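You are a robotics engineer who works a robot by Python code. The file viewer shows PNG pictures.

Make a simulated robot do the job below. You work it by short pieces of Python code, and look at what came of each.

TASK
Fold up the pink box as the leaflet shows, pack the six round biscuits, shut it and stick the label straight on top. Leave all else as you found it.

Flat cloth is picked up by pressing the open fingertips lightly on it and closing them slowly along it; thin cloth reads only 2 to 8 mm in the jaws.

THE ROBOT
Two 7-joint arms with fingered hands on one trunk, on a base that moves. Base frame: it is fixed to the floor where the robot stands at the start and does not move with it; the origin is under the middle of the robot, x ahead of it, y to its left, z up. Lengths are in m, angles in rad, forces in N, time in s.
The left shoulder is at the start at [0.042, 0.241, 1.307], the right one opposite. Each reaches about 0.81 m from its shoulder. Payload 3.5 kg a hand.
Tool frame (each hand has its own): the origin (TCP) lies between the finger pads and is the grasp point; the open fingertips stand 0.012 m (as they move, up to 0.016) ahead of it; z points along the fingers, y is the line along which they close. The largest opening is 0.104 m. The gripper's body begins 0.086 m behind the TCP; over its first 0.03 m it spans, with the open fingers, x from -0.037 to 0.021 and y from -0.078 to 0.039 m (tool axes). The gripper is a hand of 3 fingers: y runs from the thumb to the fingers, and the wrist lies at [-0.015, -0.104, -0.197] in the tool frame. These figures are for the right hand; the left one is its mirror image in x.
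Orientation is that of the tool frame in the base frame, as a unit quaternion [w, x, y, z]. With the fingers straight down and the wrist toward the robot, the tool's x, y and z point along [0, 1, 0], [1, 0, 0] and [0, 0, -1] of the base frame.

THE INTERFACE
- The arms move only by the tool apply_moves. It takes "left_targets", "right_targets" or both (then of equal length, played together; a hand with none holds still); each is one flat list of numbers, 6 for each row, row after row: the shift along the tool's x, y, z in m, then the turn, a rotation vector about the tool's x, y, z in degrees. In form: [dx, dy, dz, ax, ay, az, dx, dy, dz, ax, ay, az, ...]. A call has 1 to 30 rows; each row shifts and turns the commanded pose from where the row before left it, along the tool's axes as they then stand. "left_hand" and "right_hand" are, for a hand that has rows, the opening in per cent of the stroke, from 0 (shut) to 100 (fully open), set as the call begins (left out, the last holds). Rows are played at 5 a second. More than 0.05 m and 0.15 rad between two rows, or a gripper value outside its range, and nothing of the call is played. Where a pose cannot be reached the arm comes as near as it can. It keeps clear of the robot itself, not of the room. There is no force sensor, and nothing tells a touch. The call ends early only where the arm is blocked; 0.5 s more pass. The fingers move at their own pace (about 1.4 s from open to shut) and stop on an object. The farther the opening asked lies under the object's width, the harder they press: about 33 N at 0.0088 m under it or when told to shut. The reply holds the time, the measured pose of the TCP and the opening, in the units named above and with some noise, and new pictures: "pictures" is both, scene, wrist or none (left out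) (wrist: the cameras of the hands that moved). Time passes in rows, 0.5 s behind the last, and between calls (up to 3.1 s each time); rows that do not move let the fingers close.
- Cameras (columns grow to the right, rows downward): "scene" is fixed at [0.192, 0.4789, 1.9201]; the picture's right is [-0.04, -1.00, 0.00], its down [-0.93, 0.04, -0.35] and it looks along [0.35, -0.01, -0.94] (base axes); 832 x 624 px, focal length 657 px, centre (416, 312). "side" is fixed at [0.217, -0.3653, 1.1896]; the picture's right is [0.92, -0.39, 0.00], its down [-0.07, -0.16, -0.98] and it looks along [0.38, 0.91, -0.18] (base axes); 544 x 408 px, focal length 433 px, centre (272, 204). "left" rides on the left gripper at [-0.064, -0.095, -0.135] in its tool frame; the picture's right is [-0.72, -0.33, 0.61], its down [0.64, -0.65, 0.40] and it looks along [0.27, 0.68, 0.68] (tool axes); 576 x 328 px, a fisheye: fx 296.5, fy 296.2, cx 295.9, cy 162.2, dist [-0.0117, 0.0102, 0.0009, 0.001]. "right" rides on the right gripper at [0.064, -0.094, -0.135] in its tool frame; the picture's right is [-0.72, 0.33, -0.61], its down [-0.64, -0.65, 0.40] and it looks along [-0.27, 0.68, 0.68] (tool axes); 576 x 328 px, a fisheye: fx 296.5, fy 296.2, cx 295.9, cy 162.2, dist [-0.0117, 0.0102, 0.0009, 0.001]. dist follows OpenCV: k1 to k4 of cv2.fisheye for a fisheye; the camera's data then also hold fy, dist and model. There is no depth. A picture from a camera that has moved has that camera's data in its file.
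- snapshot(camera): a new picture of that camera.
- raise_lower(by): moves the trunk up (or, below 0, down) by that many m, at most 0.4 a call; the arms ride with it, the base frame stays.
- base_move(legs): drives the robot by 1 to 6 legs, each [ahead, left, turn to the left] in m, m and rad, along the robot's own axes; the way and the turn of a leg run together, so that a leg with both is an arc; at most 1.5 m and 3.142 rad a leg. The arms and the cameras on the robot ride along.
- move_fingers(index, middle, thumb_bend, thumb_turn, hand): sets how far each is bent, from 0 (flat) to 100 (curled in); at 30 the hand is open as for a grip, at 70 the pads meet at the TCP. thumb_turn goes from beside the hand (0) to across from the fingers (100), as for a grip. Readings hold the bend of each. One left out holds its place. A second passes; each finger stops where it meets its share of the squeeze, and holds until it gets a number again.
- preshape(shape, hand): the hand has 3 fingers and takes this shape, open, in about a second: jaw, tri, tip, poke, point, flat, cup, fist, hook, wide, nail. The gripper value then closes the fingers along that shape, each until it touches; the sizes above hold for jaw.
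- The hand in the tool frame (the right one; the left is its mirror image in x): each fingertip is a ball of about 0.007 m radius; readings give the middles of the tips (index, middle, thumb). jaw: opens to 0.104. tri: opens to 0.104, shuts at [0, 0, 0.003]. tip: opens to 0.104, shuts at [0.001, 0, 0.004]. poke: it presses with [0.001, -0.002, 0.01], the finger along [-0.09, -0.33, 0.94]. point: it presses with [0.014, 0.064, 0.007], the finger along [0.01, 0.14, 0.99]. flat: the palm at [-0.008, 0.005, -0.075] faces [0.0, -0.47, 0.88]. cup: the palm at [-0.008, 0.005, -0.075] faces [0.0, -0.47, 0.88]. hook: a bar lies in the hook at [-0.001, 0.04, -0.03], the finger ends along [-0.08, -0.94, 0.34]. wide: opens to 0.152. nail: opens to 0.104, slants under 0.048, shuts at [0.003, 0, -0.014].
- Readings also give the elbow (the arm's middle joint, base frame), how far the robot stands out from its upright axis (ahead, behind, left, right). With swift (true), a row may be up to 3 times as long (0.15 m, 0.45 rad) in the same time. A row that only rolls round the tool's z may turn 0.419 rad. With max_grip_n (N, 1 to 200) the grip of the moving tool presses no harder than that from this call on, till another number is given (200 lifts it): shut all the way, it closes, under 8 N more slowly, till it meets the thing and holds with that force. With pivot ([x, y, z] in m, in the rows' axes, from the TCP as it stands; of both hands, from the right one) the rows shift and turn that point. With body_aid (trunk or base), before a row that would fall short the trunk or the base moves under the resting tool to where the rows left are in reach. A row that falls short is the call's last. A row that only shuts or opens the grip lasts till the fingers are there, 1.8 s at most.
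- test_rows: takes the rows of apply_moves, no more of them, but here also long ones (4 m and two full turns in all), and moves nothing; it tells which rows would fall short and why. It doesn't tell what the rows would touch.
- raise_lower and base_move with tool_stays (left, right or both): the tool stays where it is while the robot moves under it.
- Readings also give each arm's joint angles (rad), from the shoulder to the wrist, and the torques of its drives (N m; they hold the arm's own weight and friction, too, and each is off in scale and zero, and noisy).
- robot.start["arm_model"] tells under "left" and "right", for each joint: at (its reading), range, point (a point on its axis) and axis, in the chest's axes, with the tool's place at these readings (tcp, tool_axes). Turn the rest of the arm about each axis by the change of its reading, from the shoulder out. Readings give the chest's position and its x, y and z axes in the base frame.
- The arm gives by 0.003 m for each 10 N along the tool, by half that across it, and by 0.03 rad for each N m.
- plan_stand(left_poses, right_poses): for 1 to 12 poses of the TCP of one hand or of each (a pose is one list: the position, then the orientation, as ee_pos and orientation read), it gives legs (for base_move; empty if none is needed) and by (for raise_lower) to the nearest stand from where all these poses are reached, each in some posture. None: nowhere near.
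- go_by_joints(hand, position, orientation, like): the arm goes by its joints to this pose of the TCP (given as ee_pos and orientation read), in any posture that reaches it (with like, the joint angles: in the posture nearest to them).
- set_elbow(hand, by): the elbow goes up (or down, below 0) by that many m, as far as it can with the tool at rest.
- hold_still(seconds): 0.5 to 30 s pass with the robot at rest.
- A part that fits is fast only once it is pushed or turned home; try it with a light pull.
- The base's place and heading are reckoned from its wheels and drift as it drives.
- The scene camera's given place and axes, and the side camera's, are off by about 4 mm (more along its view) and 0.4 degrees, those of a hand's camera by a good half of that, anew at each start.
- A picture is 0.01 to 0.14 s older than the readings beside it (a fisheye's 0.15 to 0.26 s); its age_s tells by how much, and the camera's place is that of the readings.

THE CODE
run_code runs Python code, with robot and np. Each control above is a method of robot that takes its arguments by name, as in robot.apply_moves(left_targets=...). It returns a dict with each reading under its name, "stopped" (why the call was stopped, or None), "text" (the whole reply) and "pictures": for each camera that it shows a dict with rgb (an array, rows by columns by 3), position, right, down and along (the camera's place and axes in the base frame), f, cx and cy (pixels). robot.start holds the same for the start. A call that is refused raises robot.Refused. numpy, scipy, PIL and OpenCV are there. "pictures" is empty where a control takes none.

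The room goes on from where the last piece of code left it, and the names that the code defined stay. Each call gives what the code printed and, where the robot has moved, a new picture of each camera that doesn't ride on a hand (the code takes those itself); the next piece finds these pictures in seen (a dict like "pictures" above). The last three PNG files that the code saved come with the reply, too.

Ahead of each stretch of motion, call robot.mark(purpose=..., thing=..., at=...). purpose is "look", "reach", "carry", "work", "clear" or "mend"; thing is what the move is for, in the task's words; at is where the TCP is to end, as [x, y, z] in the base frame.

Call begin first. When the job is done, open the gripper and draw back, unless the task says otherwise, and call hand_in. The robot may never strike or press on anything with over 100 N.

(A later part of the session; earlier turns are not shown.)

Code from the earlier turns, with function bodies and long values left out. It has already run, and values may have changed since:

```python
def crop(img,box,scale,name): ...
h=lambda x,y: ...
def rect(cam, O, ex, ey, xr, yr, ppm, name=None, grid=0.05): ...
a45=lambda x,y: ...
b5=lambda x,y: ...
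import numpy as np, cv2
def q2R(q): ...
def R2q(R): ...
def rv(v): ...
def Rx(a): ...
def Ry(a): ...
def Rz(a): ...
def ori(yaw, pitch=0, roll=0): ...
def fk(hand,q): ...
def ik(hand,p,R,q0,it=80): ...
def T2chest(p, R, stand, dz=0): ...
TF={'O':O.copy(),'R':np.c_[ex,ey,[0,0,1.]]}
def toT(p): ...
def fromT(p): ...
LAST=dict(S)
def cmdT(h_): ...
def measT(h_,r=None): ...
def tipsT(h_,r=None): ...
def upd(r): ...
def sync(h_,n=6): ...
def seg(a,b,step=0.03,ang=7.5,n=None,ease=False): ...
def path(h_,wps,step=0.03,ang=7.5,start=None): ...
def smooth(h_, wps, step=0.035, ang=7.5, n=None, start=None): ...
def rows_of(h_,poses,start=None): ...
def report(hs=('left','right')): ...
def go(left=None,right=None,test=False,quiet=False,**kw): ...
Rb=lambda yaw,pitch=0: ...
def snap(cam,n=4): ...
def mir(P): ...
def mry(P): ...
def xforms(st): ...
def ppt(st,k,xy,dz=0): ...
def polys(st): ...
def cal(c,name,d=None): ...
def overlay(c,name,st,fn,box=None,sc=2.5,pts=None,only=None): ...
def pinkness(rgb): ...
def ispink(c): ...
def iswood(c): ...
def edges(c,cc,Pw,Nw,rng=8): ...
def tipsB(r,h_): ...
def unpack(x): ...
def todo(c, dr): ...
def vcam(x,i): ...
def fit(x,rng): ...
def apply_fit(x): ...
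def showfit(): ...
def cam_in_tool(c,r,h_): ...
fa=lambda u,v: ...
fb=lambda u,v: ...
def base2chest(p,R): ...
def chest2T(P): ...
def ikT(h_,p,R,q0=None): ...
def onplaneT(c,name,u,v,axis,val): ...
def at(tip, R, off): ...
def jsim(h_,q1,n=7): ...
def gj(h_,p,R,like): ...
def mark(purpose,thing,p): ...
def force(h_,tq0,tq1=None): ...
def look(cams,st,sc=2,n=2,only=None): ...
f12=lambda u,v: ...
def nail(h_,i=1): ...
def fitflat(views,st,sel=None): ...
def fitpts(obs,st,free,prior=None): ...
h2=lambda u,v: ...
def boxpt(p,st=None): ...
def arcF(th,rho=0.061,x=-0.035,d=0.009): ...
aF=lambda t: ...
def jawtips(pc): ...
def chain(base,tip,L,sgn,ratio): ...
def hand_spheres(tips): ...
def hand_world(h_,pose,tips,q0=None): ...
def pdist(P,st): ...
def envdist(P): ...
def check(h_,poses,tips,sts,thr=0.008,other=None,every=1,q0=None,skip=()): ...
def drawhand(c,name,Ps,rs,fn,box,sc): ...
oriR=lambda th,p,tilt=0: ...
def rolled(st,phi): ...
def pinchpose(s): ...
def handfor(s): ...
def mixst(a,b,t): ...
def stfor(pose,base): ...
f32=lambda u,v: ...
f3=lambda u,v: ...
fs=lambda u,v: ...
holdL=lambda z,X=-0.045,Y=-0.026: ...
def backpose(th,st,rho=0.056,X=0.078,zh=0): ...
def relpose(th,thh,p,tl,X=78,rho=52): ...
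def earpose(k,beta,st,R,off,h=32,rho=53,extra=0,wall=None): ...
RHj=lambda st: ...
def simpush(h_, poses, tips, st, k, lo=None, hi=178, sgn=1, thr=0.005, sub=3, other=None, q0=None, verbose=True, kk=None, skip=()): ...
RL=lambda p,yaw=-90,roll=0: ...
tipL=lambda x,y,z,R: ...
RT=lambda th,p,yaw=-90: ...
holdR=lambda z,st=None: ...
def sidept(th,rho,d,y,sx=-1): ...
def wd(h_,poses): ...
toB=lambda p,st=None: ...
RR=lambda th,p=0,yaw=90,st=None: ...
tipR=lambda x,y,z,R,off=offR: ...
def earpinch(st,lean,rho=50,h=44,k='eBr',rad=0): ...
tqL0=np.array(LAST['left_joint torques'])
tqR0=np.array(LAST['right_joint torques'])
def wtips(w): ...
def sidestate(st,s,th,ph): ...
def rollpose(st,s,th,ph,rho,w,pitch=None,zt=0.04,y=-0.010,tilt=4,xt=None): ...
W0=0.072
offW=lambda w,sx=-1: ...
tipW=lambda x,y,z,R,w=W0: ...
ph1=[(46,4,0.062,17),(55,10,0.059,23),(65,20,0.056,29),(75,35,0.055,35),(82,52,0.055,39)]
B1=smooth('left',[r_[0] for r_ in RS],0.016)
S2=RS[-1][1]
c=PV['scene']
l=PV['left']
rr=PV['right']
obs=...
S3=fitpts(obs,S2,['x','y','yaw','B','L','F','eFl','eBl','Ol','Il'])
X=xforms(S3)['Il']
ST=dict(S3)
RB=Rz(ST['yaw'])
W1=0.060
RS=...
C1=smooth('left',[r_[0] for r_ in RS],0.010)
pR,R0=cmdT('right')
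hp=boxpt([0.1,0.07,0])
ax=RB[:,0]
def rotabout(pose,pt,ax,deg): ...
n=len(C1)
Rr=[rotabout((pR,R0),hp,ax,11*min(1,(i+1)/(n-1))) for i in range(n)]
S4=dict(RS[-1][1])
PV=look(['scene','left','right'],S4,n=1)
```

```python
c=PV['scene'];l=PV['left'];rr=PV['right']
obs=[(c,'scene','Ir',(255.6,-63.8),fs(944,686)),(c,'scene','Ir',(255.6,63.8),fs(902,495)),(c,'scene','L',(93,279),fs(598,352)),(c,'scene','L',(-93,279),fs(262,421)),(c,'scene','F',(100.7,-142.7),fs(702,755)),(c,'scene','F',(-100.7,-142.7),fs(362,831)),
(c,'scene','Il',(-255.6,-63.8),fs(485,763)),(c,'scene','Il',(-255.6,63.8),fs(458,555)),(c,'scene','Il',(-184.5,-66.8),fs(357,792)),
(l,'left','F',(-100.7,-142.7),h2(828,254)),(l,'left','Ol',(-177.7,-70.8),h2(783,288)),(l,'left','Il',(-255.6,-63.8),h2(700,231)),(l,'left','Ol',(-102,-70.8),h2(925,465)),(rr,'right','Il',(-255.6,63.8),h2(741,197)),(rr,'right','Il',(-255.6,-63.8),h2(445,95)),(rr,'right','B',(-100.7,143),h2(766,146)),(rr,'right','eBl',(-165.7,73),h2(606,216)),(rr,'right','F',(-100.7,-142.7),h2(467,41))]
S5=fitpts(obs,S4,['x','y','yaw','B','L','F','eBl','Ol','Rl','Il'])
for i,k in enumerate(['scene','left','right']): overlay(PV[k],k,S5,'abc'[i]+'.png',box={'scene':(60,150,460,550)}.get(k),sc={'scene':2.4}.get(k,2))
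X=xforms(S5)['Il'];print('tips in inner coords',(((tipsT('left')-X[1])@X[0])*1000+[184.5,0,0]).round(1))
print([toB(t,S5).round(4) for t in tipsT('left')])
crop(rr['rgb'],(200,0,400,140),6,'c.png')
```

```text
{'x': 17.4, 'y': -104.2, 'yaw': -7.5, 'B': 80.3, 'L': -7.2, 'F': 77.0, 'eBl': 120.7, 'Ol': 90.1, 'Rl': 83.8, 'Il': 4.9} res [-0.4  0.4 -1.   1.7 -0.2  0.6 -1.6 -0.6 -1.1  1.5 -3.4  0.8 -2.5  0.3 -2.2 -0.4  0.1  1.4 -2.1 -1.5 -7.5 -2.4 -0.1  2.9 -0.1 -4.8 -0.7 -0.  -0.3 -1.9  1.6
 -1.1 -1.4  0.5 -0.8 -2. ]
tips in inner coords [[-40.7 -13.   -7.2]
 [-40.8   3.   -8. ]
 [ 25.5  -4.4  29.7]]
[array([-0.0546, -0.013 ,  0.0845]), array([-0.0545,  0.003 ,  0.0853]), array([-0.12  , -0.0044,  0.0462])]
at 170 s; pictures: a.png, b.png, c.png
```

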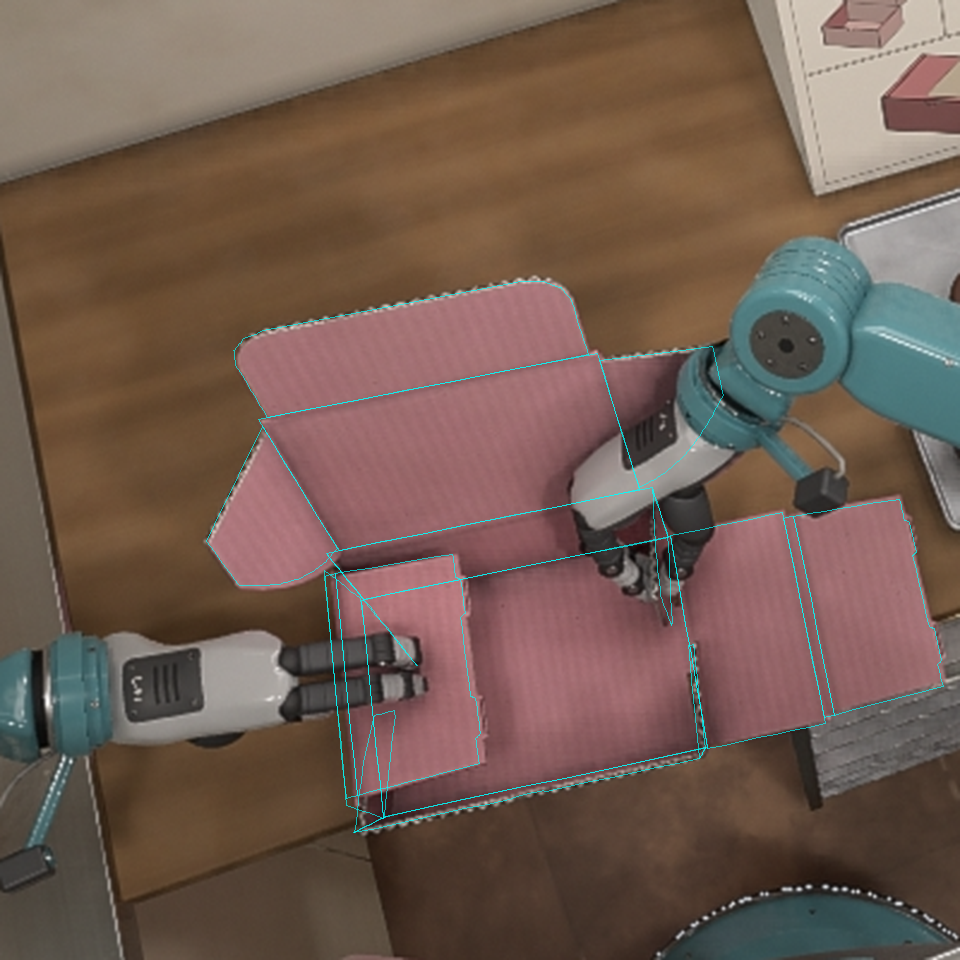

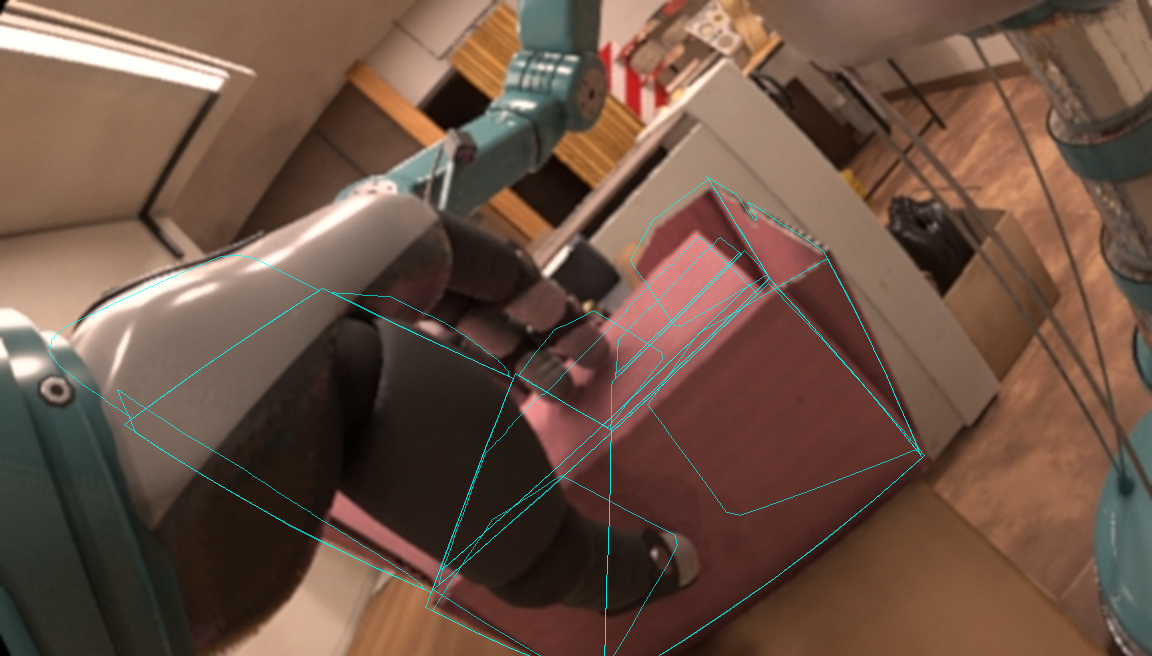

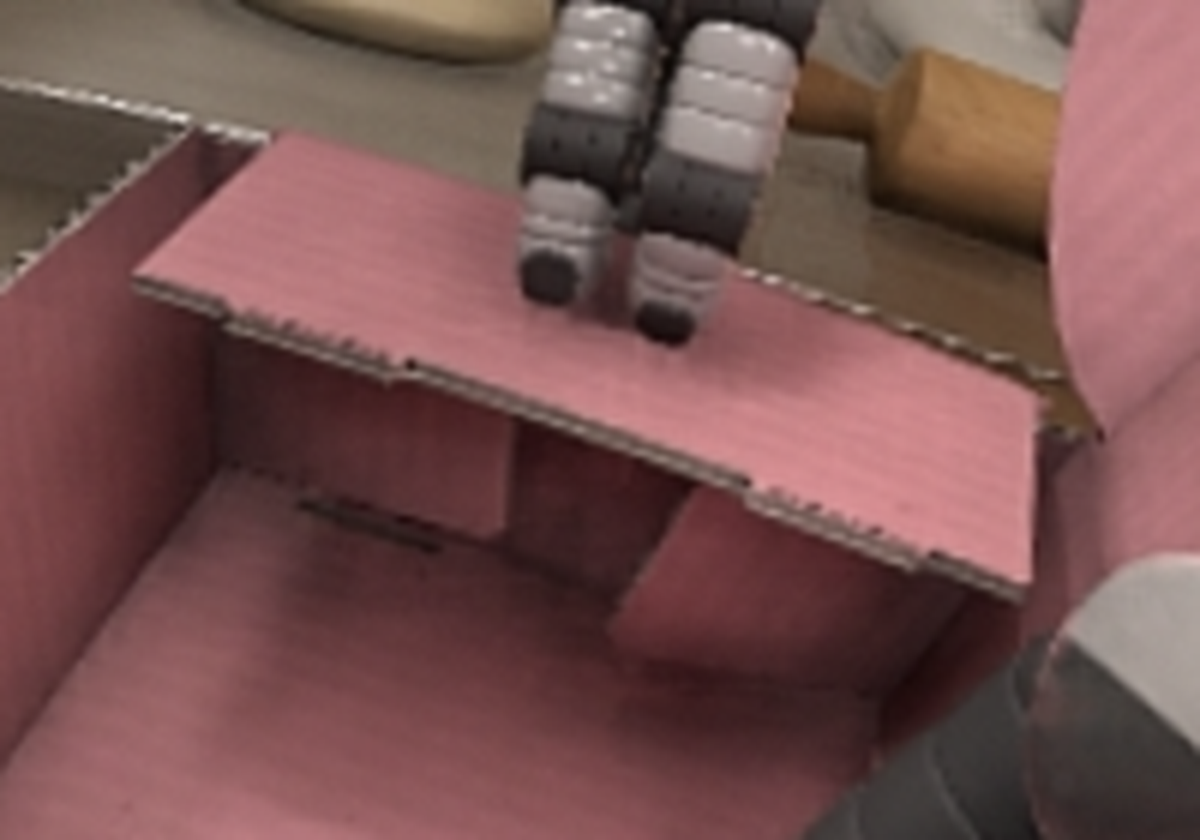

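```python
ST=dict(S5);RB=Rz(ST['yaw'])
def pinchroll(st,s,ph,rho,zt,th=89,y=-0.006,tilt=4,w=None):
    sx=-1 if s=='l' else 1;o=dict(st);o['O'+s]=th;o['R'+s]=min(88,ph);o['I'+s]=ph-o['R'+s]
    F=toB(ppt(o,'I'+s,(sx*(184.5+rho*1000),0),-8.0),st);F[1]=y
    T=toB(ppt(o,'O'+s,(sx*(102+zt*1000),0),-8.3),st);T[1]=y
    d=F-T;D=np.linalg.norm(d);pitch=np.degrees(np.arctan2(d[2],abs(d[0])));w_=D-0.0145
    R=Rz(st['yaw'])@Rx(tilt)@ori(90*sx,pitch);tp=wtips(max(w_,0));off=(tp[:2].mean(0)+tp[2])/2*[sx,1,1]
    return at(boxpt((F+T)/2,st),R,off),o,w_,pitch
steps=[pinchroll(ST,'l',ph,rho,zt) for ph,rho,zt in ((112,0.042,0.044),(133,0.042,0.042),(154,0.042,0.039))]
for pose,o,w_,p in steps:
    print(toB(pose[0]).round(4),round(w_,4),round(p,1));check('left',[pose],wtips(w_),o,thr=0.01,other=('right',measT('right'),jawtips(0)))
mark('work','pink box: roll the left inner wall down',steps[-1][0][0])
for pose,o,w_,p in steps:
    a=cmdT('left');sg=seg(a,pose,n=5);go(left=[sg[2],sg[4]],left_hand=w_/0.152*100,quiet=True)
report();print(force('right',tqR0))
PV=look(['scene','left','right'],o,n=1)
```

```text
[-0.0844 -0.0076  0.061 ] 0.0472 23.5
0  [0.6, 0.9, -0.8, 1.8, 1.9, -1.1, -1.4] Ol/thumb3 -0, Il/index3 -1
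[-0.0862 -0.0076  0.0529] 0.038 13.3
0  [0.8, 0.9, -1.1, 1.9, 1.8, -1.0, -1.2] Ol/thumb3 -0, Il/index3 -1
[-0.0906 -0.0076  0.0453] 0.0263 4.8
0  [0.9, 0.9, -1.2, 1.9, 1.7, -0.9, -1.0] eFl/index3 5, eBl/middle3 9, Ol/thumb3 -0, Il/index3 -0
left tcp [-69.6 -99.   54.7] err [3.7 0.9 9.4] rot [ 0.2 -1.6  0.1] w 0.0463 wide [51.0, 50.0, 55.0, 100.0]
   tips [[-38.8, -108.9, 54.6], [-35.4, -92.0, 55.5], [-94.2, -96.6, 50.1]] q [1.19, 0.96, -1.54, 1.92, 1.82, -0.78, -1.05] elb [-404.0, -249.0, 310.0]
right tcp [110.3 -89.4  49.3] err [-2.8 -1.5  6.9] rot [ 1.   0.3 -0.1] w 0.0 wide [71.0, 72.0, 68.0, 100.0]
   tips [[105.9, -94.3, 48.4], [110.5, -79.2, 41.4], [118.7, -93.3, 47.3]] q [0.86, 0.52, -1.03, 1.6, 1.56, -1.22, -0.4] elb [433.0, -223.0, 214.0]
[  0.4   0.6 -18.7]
at 174 s; pictures: scene, side, a.png, b.png, c.png
```

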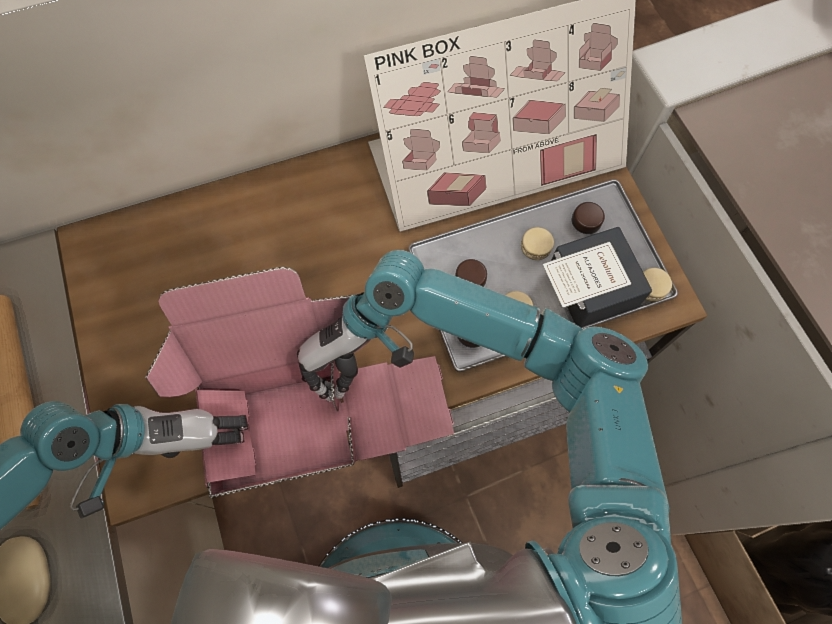

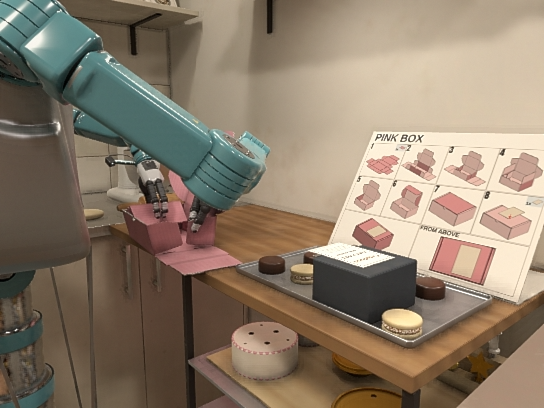

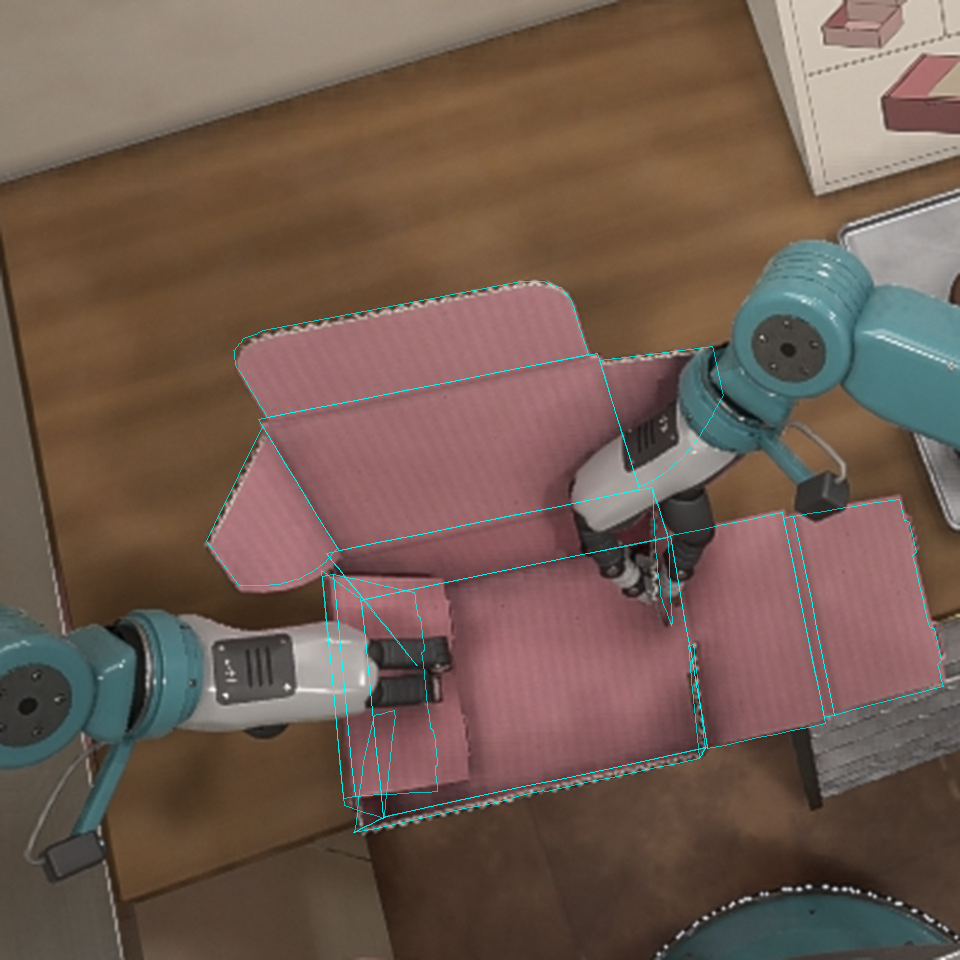

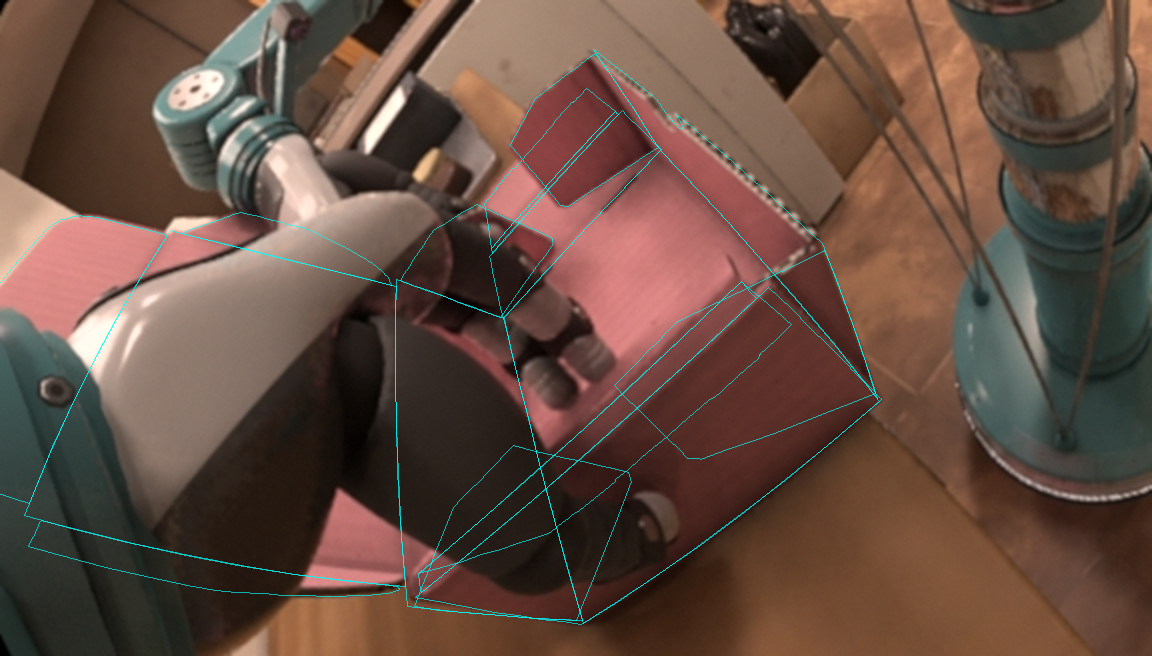

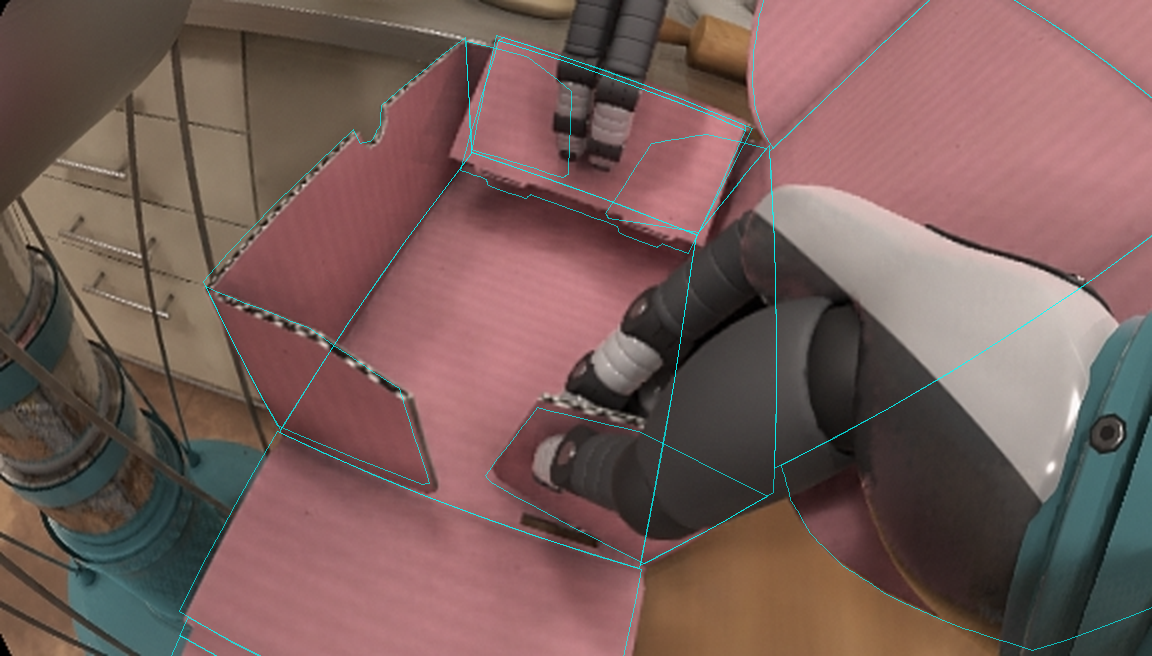

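```python
c=PV['scene'];l=PV['left'];rr=PV['right']
obs=[(c,'scene','Ir',(255.6,-63.8),fs(944,686)),(c,'scene','Ir',(255.6,63.8),fs(902,495)),(c,'scene','L',(93,279),fs(598,354)),(c,'scene','L',(-93,279),fs(262,423)),(c,'scene','F',(100.7,-142.7),fs(702,755)),(c,'scene','F',(-100.7,-142.7),fs(360,829)),
(c,'scene','Il',(-255.6,-63.8),fs(469,780)),(c,'scene','Il',(-255.6,63.8),fs(443,578)),
(l,'left','F',(-100.7,-142.7),h2(820,240)),(l,'left','Ol',(-177.7,-70.8),h2(775,276)),(l,'left','Il',(-255.6,-63.8),h2(728,255)),(l,'left','Ol',(-102,-70.8),h2(880,399)),(rr,'right','Il',(-255.6,63.8),h2(704,243)),(rr,'right','Il',(-255.6,-63.8),h2(450,157)),(rr,'right','B',(-100.7,143),h2(768,146)),(rr,'right','F',(-100.7,-142.7),h2(465,40))]
S5=dict(o);S5.update(Il=45)
S5=fitpts(obs,S5,['x','y','yaw','B','L','F','Ol','Rl','Il'])
X=xforms(S5)['Il'];print('tips in inner coords',(((tipsT('left')-X[1])@X[0])*1000+[184.5,0,0]).round(1))
print([toB(t,S5).round(4) for t in tipsT('left')])
print(LAST['left_joint torques'])
PV2={k:snap(k,3) for k in ('right','left','side')}
crop(PV2['right']['rgb'],(200,0,400,140),6,'a.png');crop(PV2['left']['rgb'],(170,90,460,328),4,'b.png');crop(PV2['side']['rgb'],(110,180,230,270),9,'c.png')
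```

```text
{'x': 18.3, 'y': -104.8, 'yaw': -7.1, 'B': 79.6, 'L': -5.7, 'F': 77.9, 'Ol': 88.7, 'Rl': 52.3, 'Il': 77.3} res [ 0.4 -0.6 -0.8  0.9 -0.   0.1 -1.4 -0.1 -0.2  0.3 -1.5  1.4 -1.   0.2 -1.1  0.1 -0.9 -0.2 -2.4  2.2  0.2 -0.9  0.9 -2.7 -1.2  1.6 -1.4 -1.1  0.2 -0.3 -0.2
 -1. ]
tips in inner coords [[-48.9 -11.1  -6.3]
 [-49.4   6.1  -7.9]
 [ -7.4  -5.7  32.2]]
[array([-0.0561, -0.0111,  0.0546]), array([-0.0548,  0.0061,  0.0555]), array([-0.1126, -0.0057,  0.0501])]
[4.15, 5.92, -0.56, -2.69, -2.05, -1.33, -0.23]
at 178 s; pictures: a.png, b.png, c.png
```

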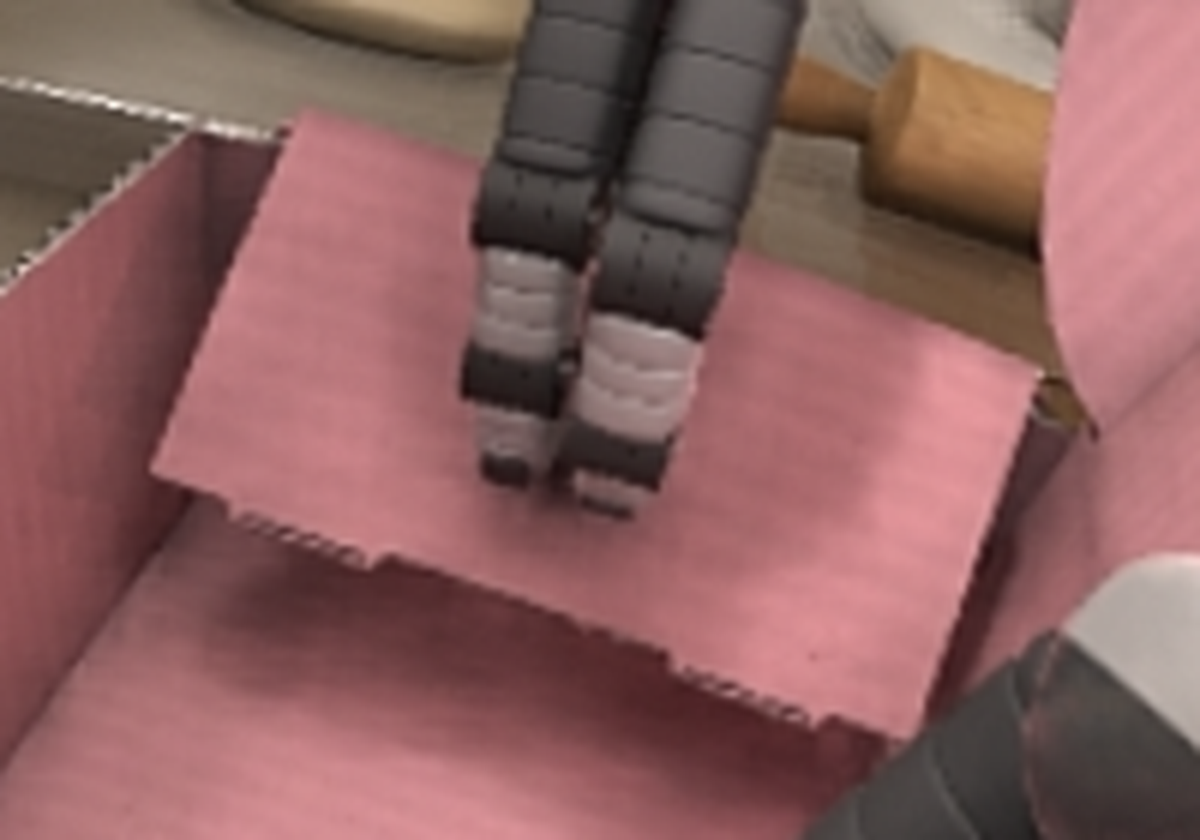

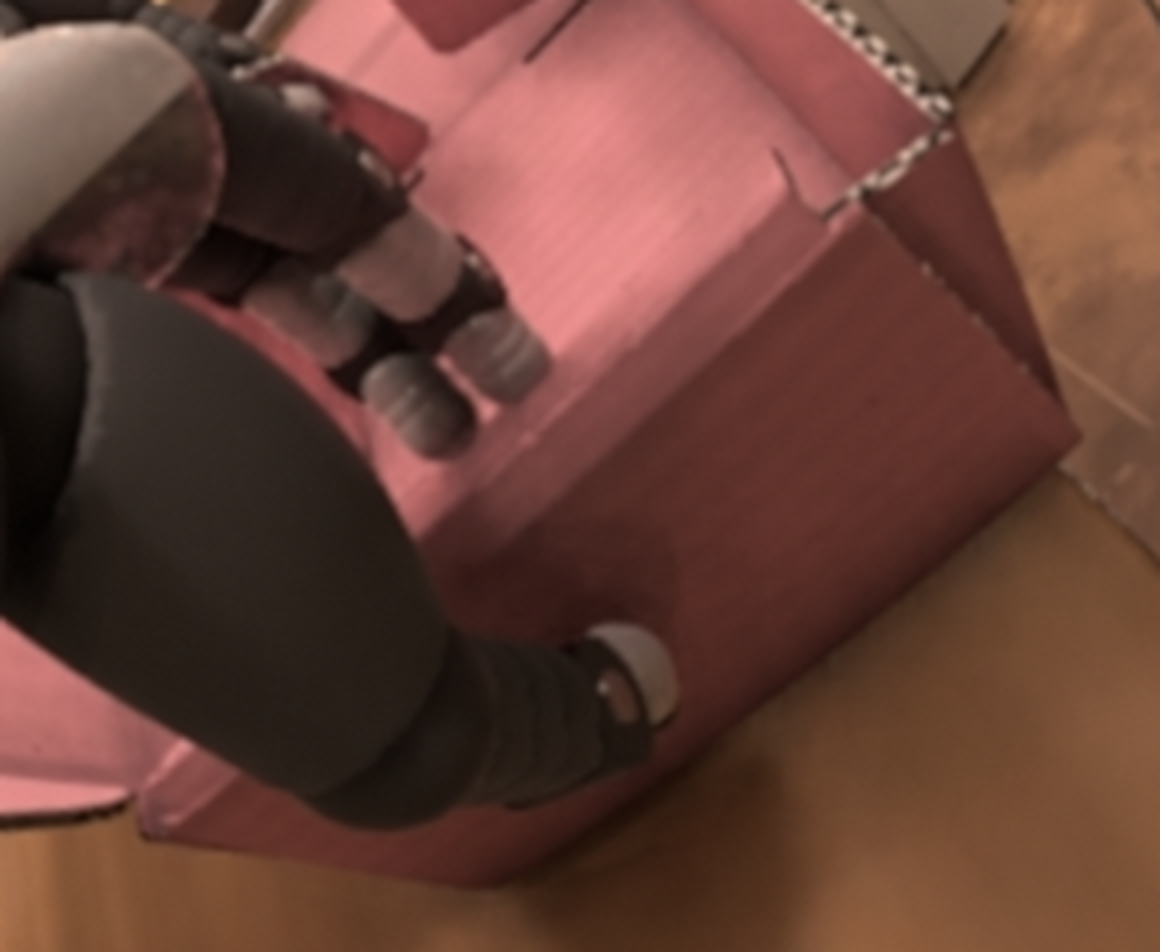

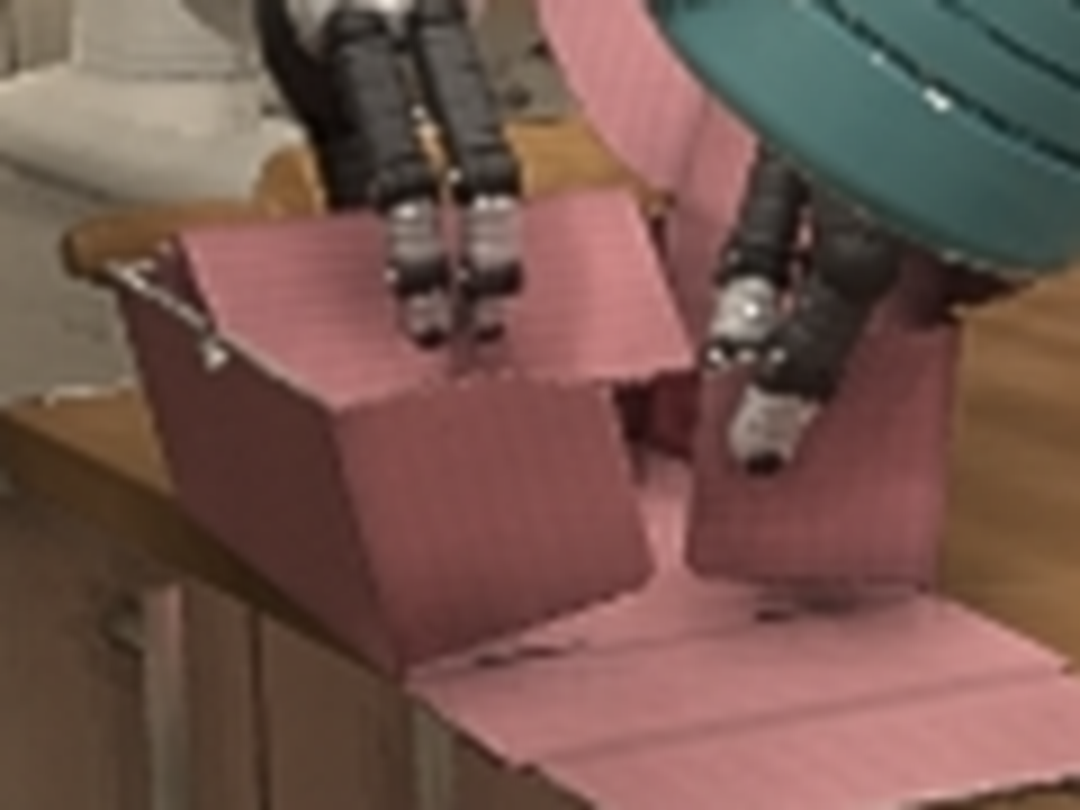

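```python
ST=dict(S5);RB=Rz(ST['yaw'])
pR,R0=cmdT('right');hp=boxpt([0.1,0.07,0]);ax=RB[:,0]
Rr=[rotabout((pR,R0),hp,ax,a) for a in (3,6,9,11)]
Rr=[(p+[0,0,0.0003*(i+1)],R) for i,(p,R) in enumerate(Rr)]
pL,RL_=cmdT('left');Ll=[(pL+[0,0,0.003],RL_)]
mark('work','pink box: hold the back wall upright',Rr[-1][0])
go(left=Ll,right=Rr)
print(force('right',tqR0))
S5=dict(ST);S5.update(B=90)
PV=look(['scene','left','right'],S5,n=1)
```

```text
left tcp [-70.1 -98.6  54.8] err [3.3 1.3 6.5] rot [ 0.1 -1.3 -0.2] w 0.046 wide [51.0, 50.0, 55.0, 100.0]
   tips [[-39.2, -108.7, 54.5], [-35.7, -91.8, 55.5], [-94.6, -96.1, 50.3]] q [1.19, 0.96, -1.54, 1.92, 1.82, -0.79, -1.04] elb [-406.0, -248.0, 306.0]
right tcp [111.6 -94.3  44.8] err [-0.7  0.9  9.9] rot [0.6 0.5 0.1] w 0.0 wide [71.0, 71.0, 68.0, 100.0]
   tips [[107.2, -99.1, 42.9], [112.3, -82.5, 38.8], [120.7, -97.3, 42.4]] q [0.84, 0.6, -1.08, 1.79, 1.4, -1.1, -0.35] elb [454.0, -232.0, 213.0]
[ -2.6  -1.8 -24.7]
at 181 s; pictures: scene, side, a.png, b.png, c.png
```

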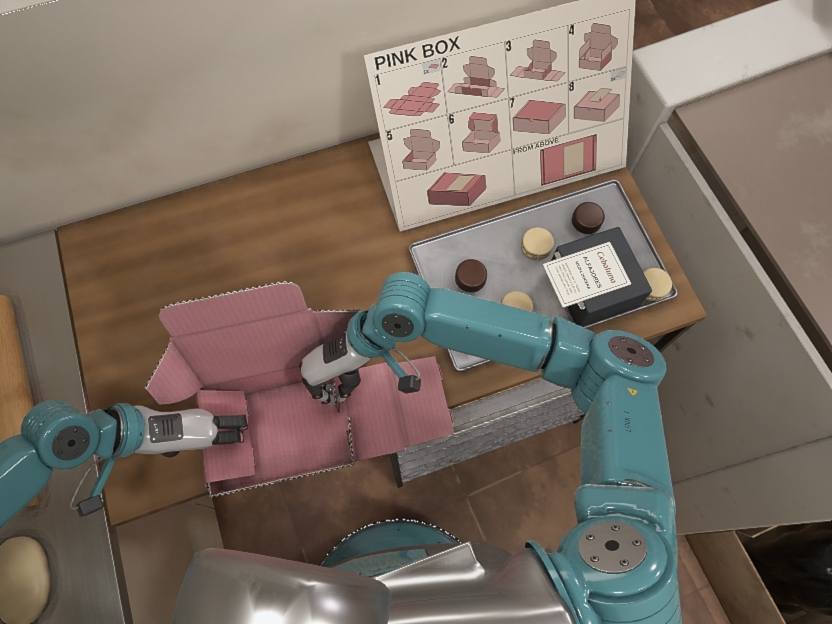

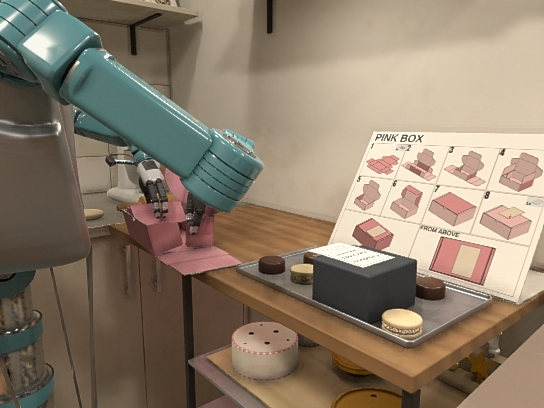

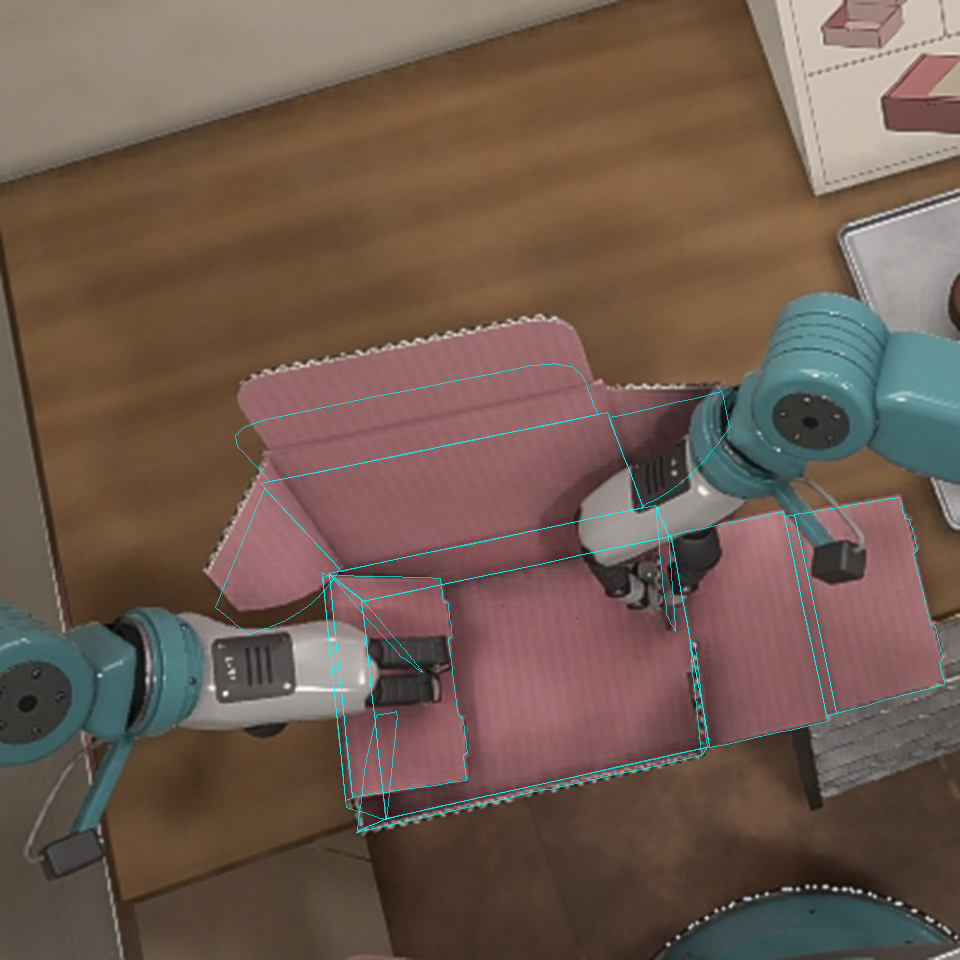

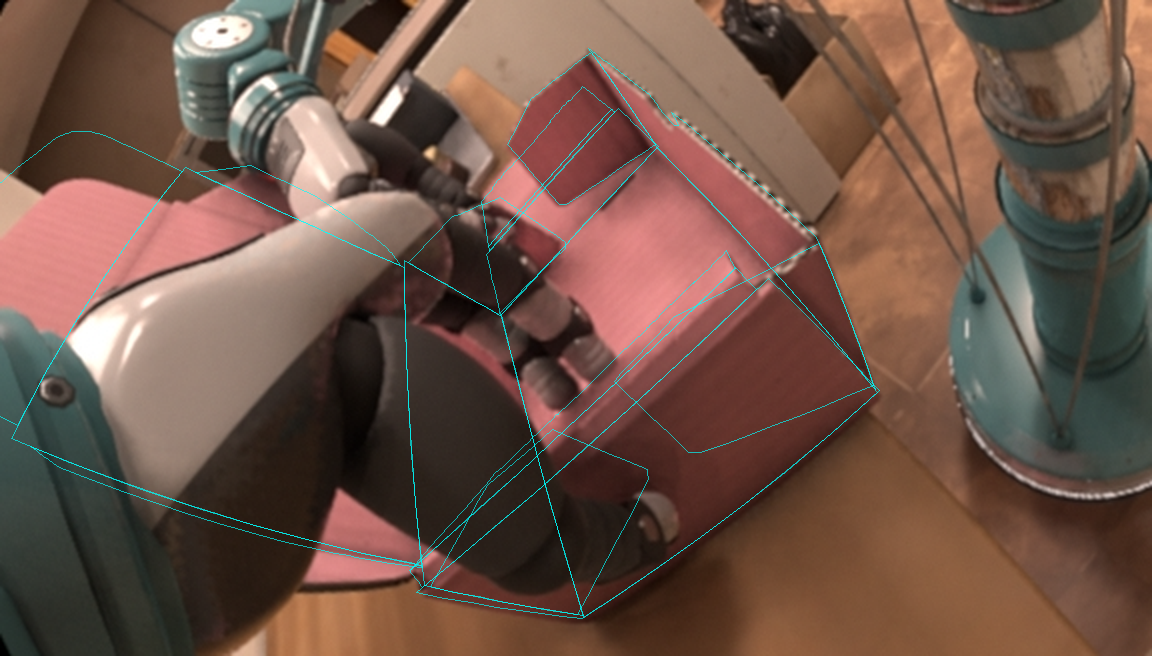

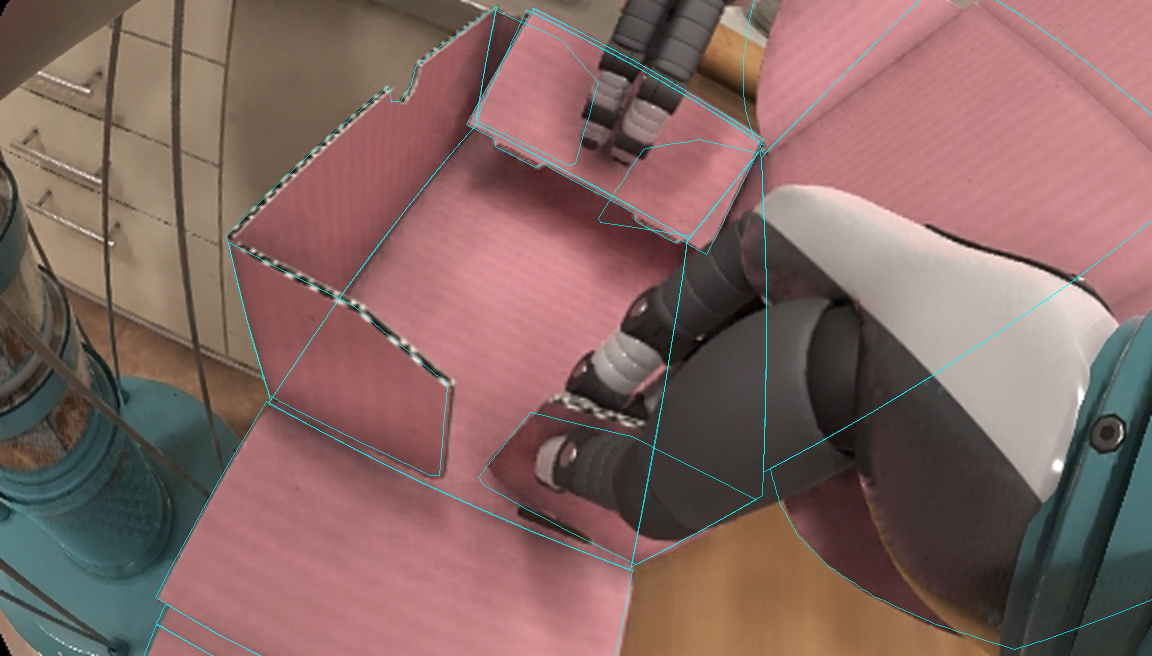

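```python
def gravA(h_,q,chest=None):
    ca=np.array(chest if chest is not None else LAST['chest axes']);g=ca@np.array([0,0,9.81])
    p,R,pts,axs=fk(h_,q);sx=-1 if h_=='left' else 1
    def col(P,n): return np.array([axs[i]@np.cross(P-pts[i],g) if i<n else 0 for i in range(7)])
    w=pts[5];c0=col(w,7)
    return np.c_[col(pts[3],3),col(w,4),col(w+R[:,0]*sx,7)-c0,col(w+R[:,1],7)-c0,col(w+R[:,2],7)-c0]
S0=robot.start
DATA=[('left',S0['left_joint angles'],S0['left_joint torques'],S0['chest axes']),('right',S0['right_joint angles'],S0['right_joint torques'],S0['chest axes']),
('left',[1.38,0.66,-1.67,1.92,1.33,-1.33,-0.46],tqL0,None),('right',[1.02,0.31,-1.0,1.0,1.84,-1.57,-0.82],tqR0,None)]
A_=np.vstack([gravA(h_,q,c) for h_,q,t,c in DATA]);b_=np.concatenate([t for h_,q,t,c in DATA])
GP=np.linalg.lstsq(A_,b_,rcond=None)[0];print(GP.round(3));print((b_-A_@GP).reshape(-1,7).round(2))
def wrench(h_):
    q=LAST[h_+'_joint angles'];p,R,pts,axs=fk(h_,q);d=np.array(LAST[h_+'_joint torques'])-gravA(h_,q)@GP
    Jv=np.cross(axs,p-pts);w=np.array([1,1,1,1.5,3,3,3]);M=TF['R'].T@np.array(LAST['chest axes']).T
    f=np.linalg.lstsq(Jv*w[:,None],d*w,rcond=None)[0]
    return (M@f).round(1),(d-Jv@f).round(2)
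print(wrench('left'),wrench('right'))
print([k for k in LAST if k.startswith('left')]);print(LAST['text'][:1500])
```

```text
[2.327 1.839 0.004 0.066 0.073]
[[-0.1   0.05  0.1  -0.16 -0.02 -0.06  0.07]
 [ 0.01  0.13 -0.14 -0.01  0.19  0.02 -0.14]
 [-0.34  0.64  0.15 -0.04 -0.06  0.04 -0.  ]
 [ 0.06  0.08  0.43  0.02  0.06 -0.21  0.02]]
(array([ -4.8,   2.8, -14.3]), array([ 0.07, -0.03, -0.  ,  0.17, -0.11, -0.01,  0.06])) (array([  0.9,  -3.5, -19.9]), array([-0.05, -0.31,  0.33, -0.34,  0.09, -0.06,  0.01]))
['left_ee_pos', 'left_orientation', 'left_grip_width', 'left_shape', 'left_bend', 'left_fingertips', 'left_joint angles', 'left_joint torques', 'left_elbow', "left joints allow a turn about the tool's z of"]
clock: 179.5
left_ee_pos: [0.3693, 0.7681, 0.967]
left_orientation: [0.05, 0.995, 0.077, 0.041]
left_grip_width: 0.046
left_shape: wide
left_bend: [51.0, 50.0, 55.0, 100.0]
left_fingertips: [[-0.0059, 0.0317, 0.0032], [0.0113, 0.0329, 0.0037], [-0.0011, -0.025, 0.0018]]
left_joint angles: [1.192, 0.96, -1.545, 1.92, 1.817, -0.791, -1.042]
left_joint torques: [6.56, 5.07, 1.6, -1.93, -1.64, -0.7, -0.15]
left_elbow: [0.1298, 1.0476, 1.2181]
right_ee_pos: [0.4254, 0.5953, 0.957]
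right_orientation: [-0.118, -0.027, 0.993, 0.016]
right_grip_width: 0.0
right_shape: wide
right_bend: [71.0, 71.0, 68.0, 100.0]
right_fingertips: [[0.005, 0.0031, 0.0033], [-0.0128, 0.0019, 0.0032], [0.0002, -0.0096, 0.0021]]
right_joint angles: [0.836, 0.597, -1.075, 1.789, 1.395, -1.105, -0.347]
right_joint torques: [3.08, 3.41, -1.38, -0.61, -0.87, -1.78, -0.25]
right_elbow: [0.3912, 0.2281, 1.1255]
left joints allow a turn about the tool's z of: [2.967, -2.269]
right joints allow a turn about the tool's z of: [1.745, -2.618]
trunk travel left (down, up): [-0.401, 0.353]
robot x, y, heading: [0.0573, 0.5361, 0.292]
stands out: [0.458, 0.24, 0.536, 0.462]
chest position: [0.0736, 0.5382, 1.3075]
chest axes: [[0.9562, 0.2865, -0.0594], [-0.287, 0.9579, 0.0002], [0.057, 0.0169, 0.9982]]
at 181 s; pictures: none, as the robot has not moved
```

```python
ST.update(B=85,L=-9);RB=Rz(ST['yaw'])
pose,o,w_,p=pinchroll(ST,'l',110,0.049,0.048,th=84.5,y=-0.004)
print(toB(pose[0]).round(4),toB(measT('left')[0]).round(4),toB(cmdT('left')[0]).round(4),w_,p)
pose=(pose[0]+[0,0,0.002],pose[1])
mark('mend','pink box: ease the left inner wall so the ears settle',pose[0])
go(left=seg(cmdT('left'),pose,n=3),left_hand=w_/0.152*100)
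report(('right',));print(wrench('left'),wrench('right'))
PV=look(['scene','left','right'],o,n=2)
```

```text
[-0.0854 -0.0056  0.0643] [-0.0884 -0.0048  0.0548] [-0.0916 -0.0065  0.0483] 0.05205675198084718 21.813997616877373
left tcp [ -66.1 -100.7   64.7] err [ 1.1 -1.  -1.5] rot [ 0.1 -0.2 -0.1] w 0.0517 wide [50.0, 50.0, 51.0, 100.0]
   tips [[-34.6, -111.1, 72.9], [-33.1, -94.2, 74.4], [-96.3, -95.8, 49.9]] q [1.02, 1.0, -1.4, 1.82, 2.23, -0.79, -1.48] elb [-414.0, -272.0, 291.0]
right tcp [108.6 -93.5  44.2] err [-3.7  1.7  9.3] rot [0.6 0.5 0.1] w 0.0 wide [71.0, 71.0, 68.0, 100.0]
   tips [[104.2, -98.3, 42.3], [109.3, -81.7, 38.2], [116.8, -97.0, 41.3]] q [0.83, 0.6, -1.08, 1.79, 1.39, -1.1, -0.35] elb [451.0, -230.0, 215.0]
(array([-0.7, -0.2, -0.5]), array([-0.53,  0.45,  0.19,  0.19,  0.03,  0.13,  0.09])) (array([  1.5,  -0.5, -18.2]), array([-0.18, -0.14,  0.39, -0.35,  0.11, -0.02,  0.09]))
at 183 s; pictures: scene, side, a.png, b.png, c.png
```

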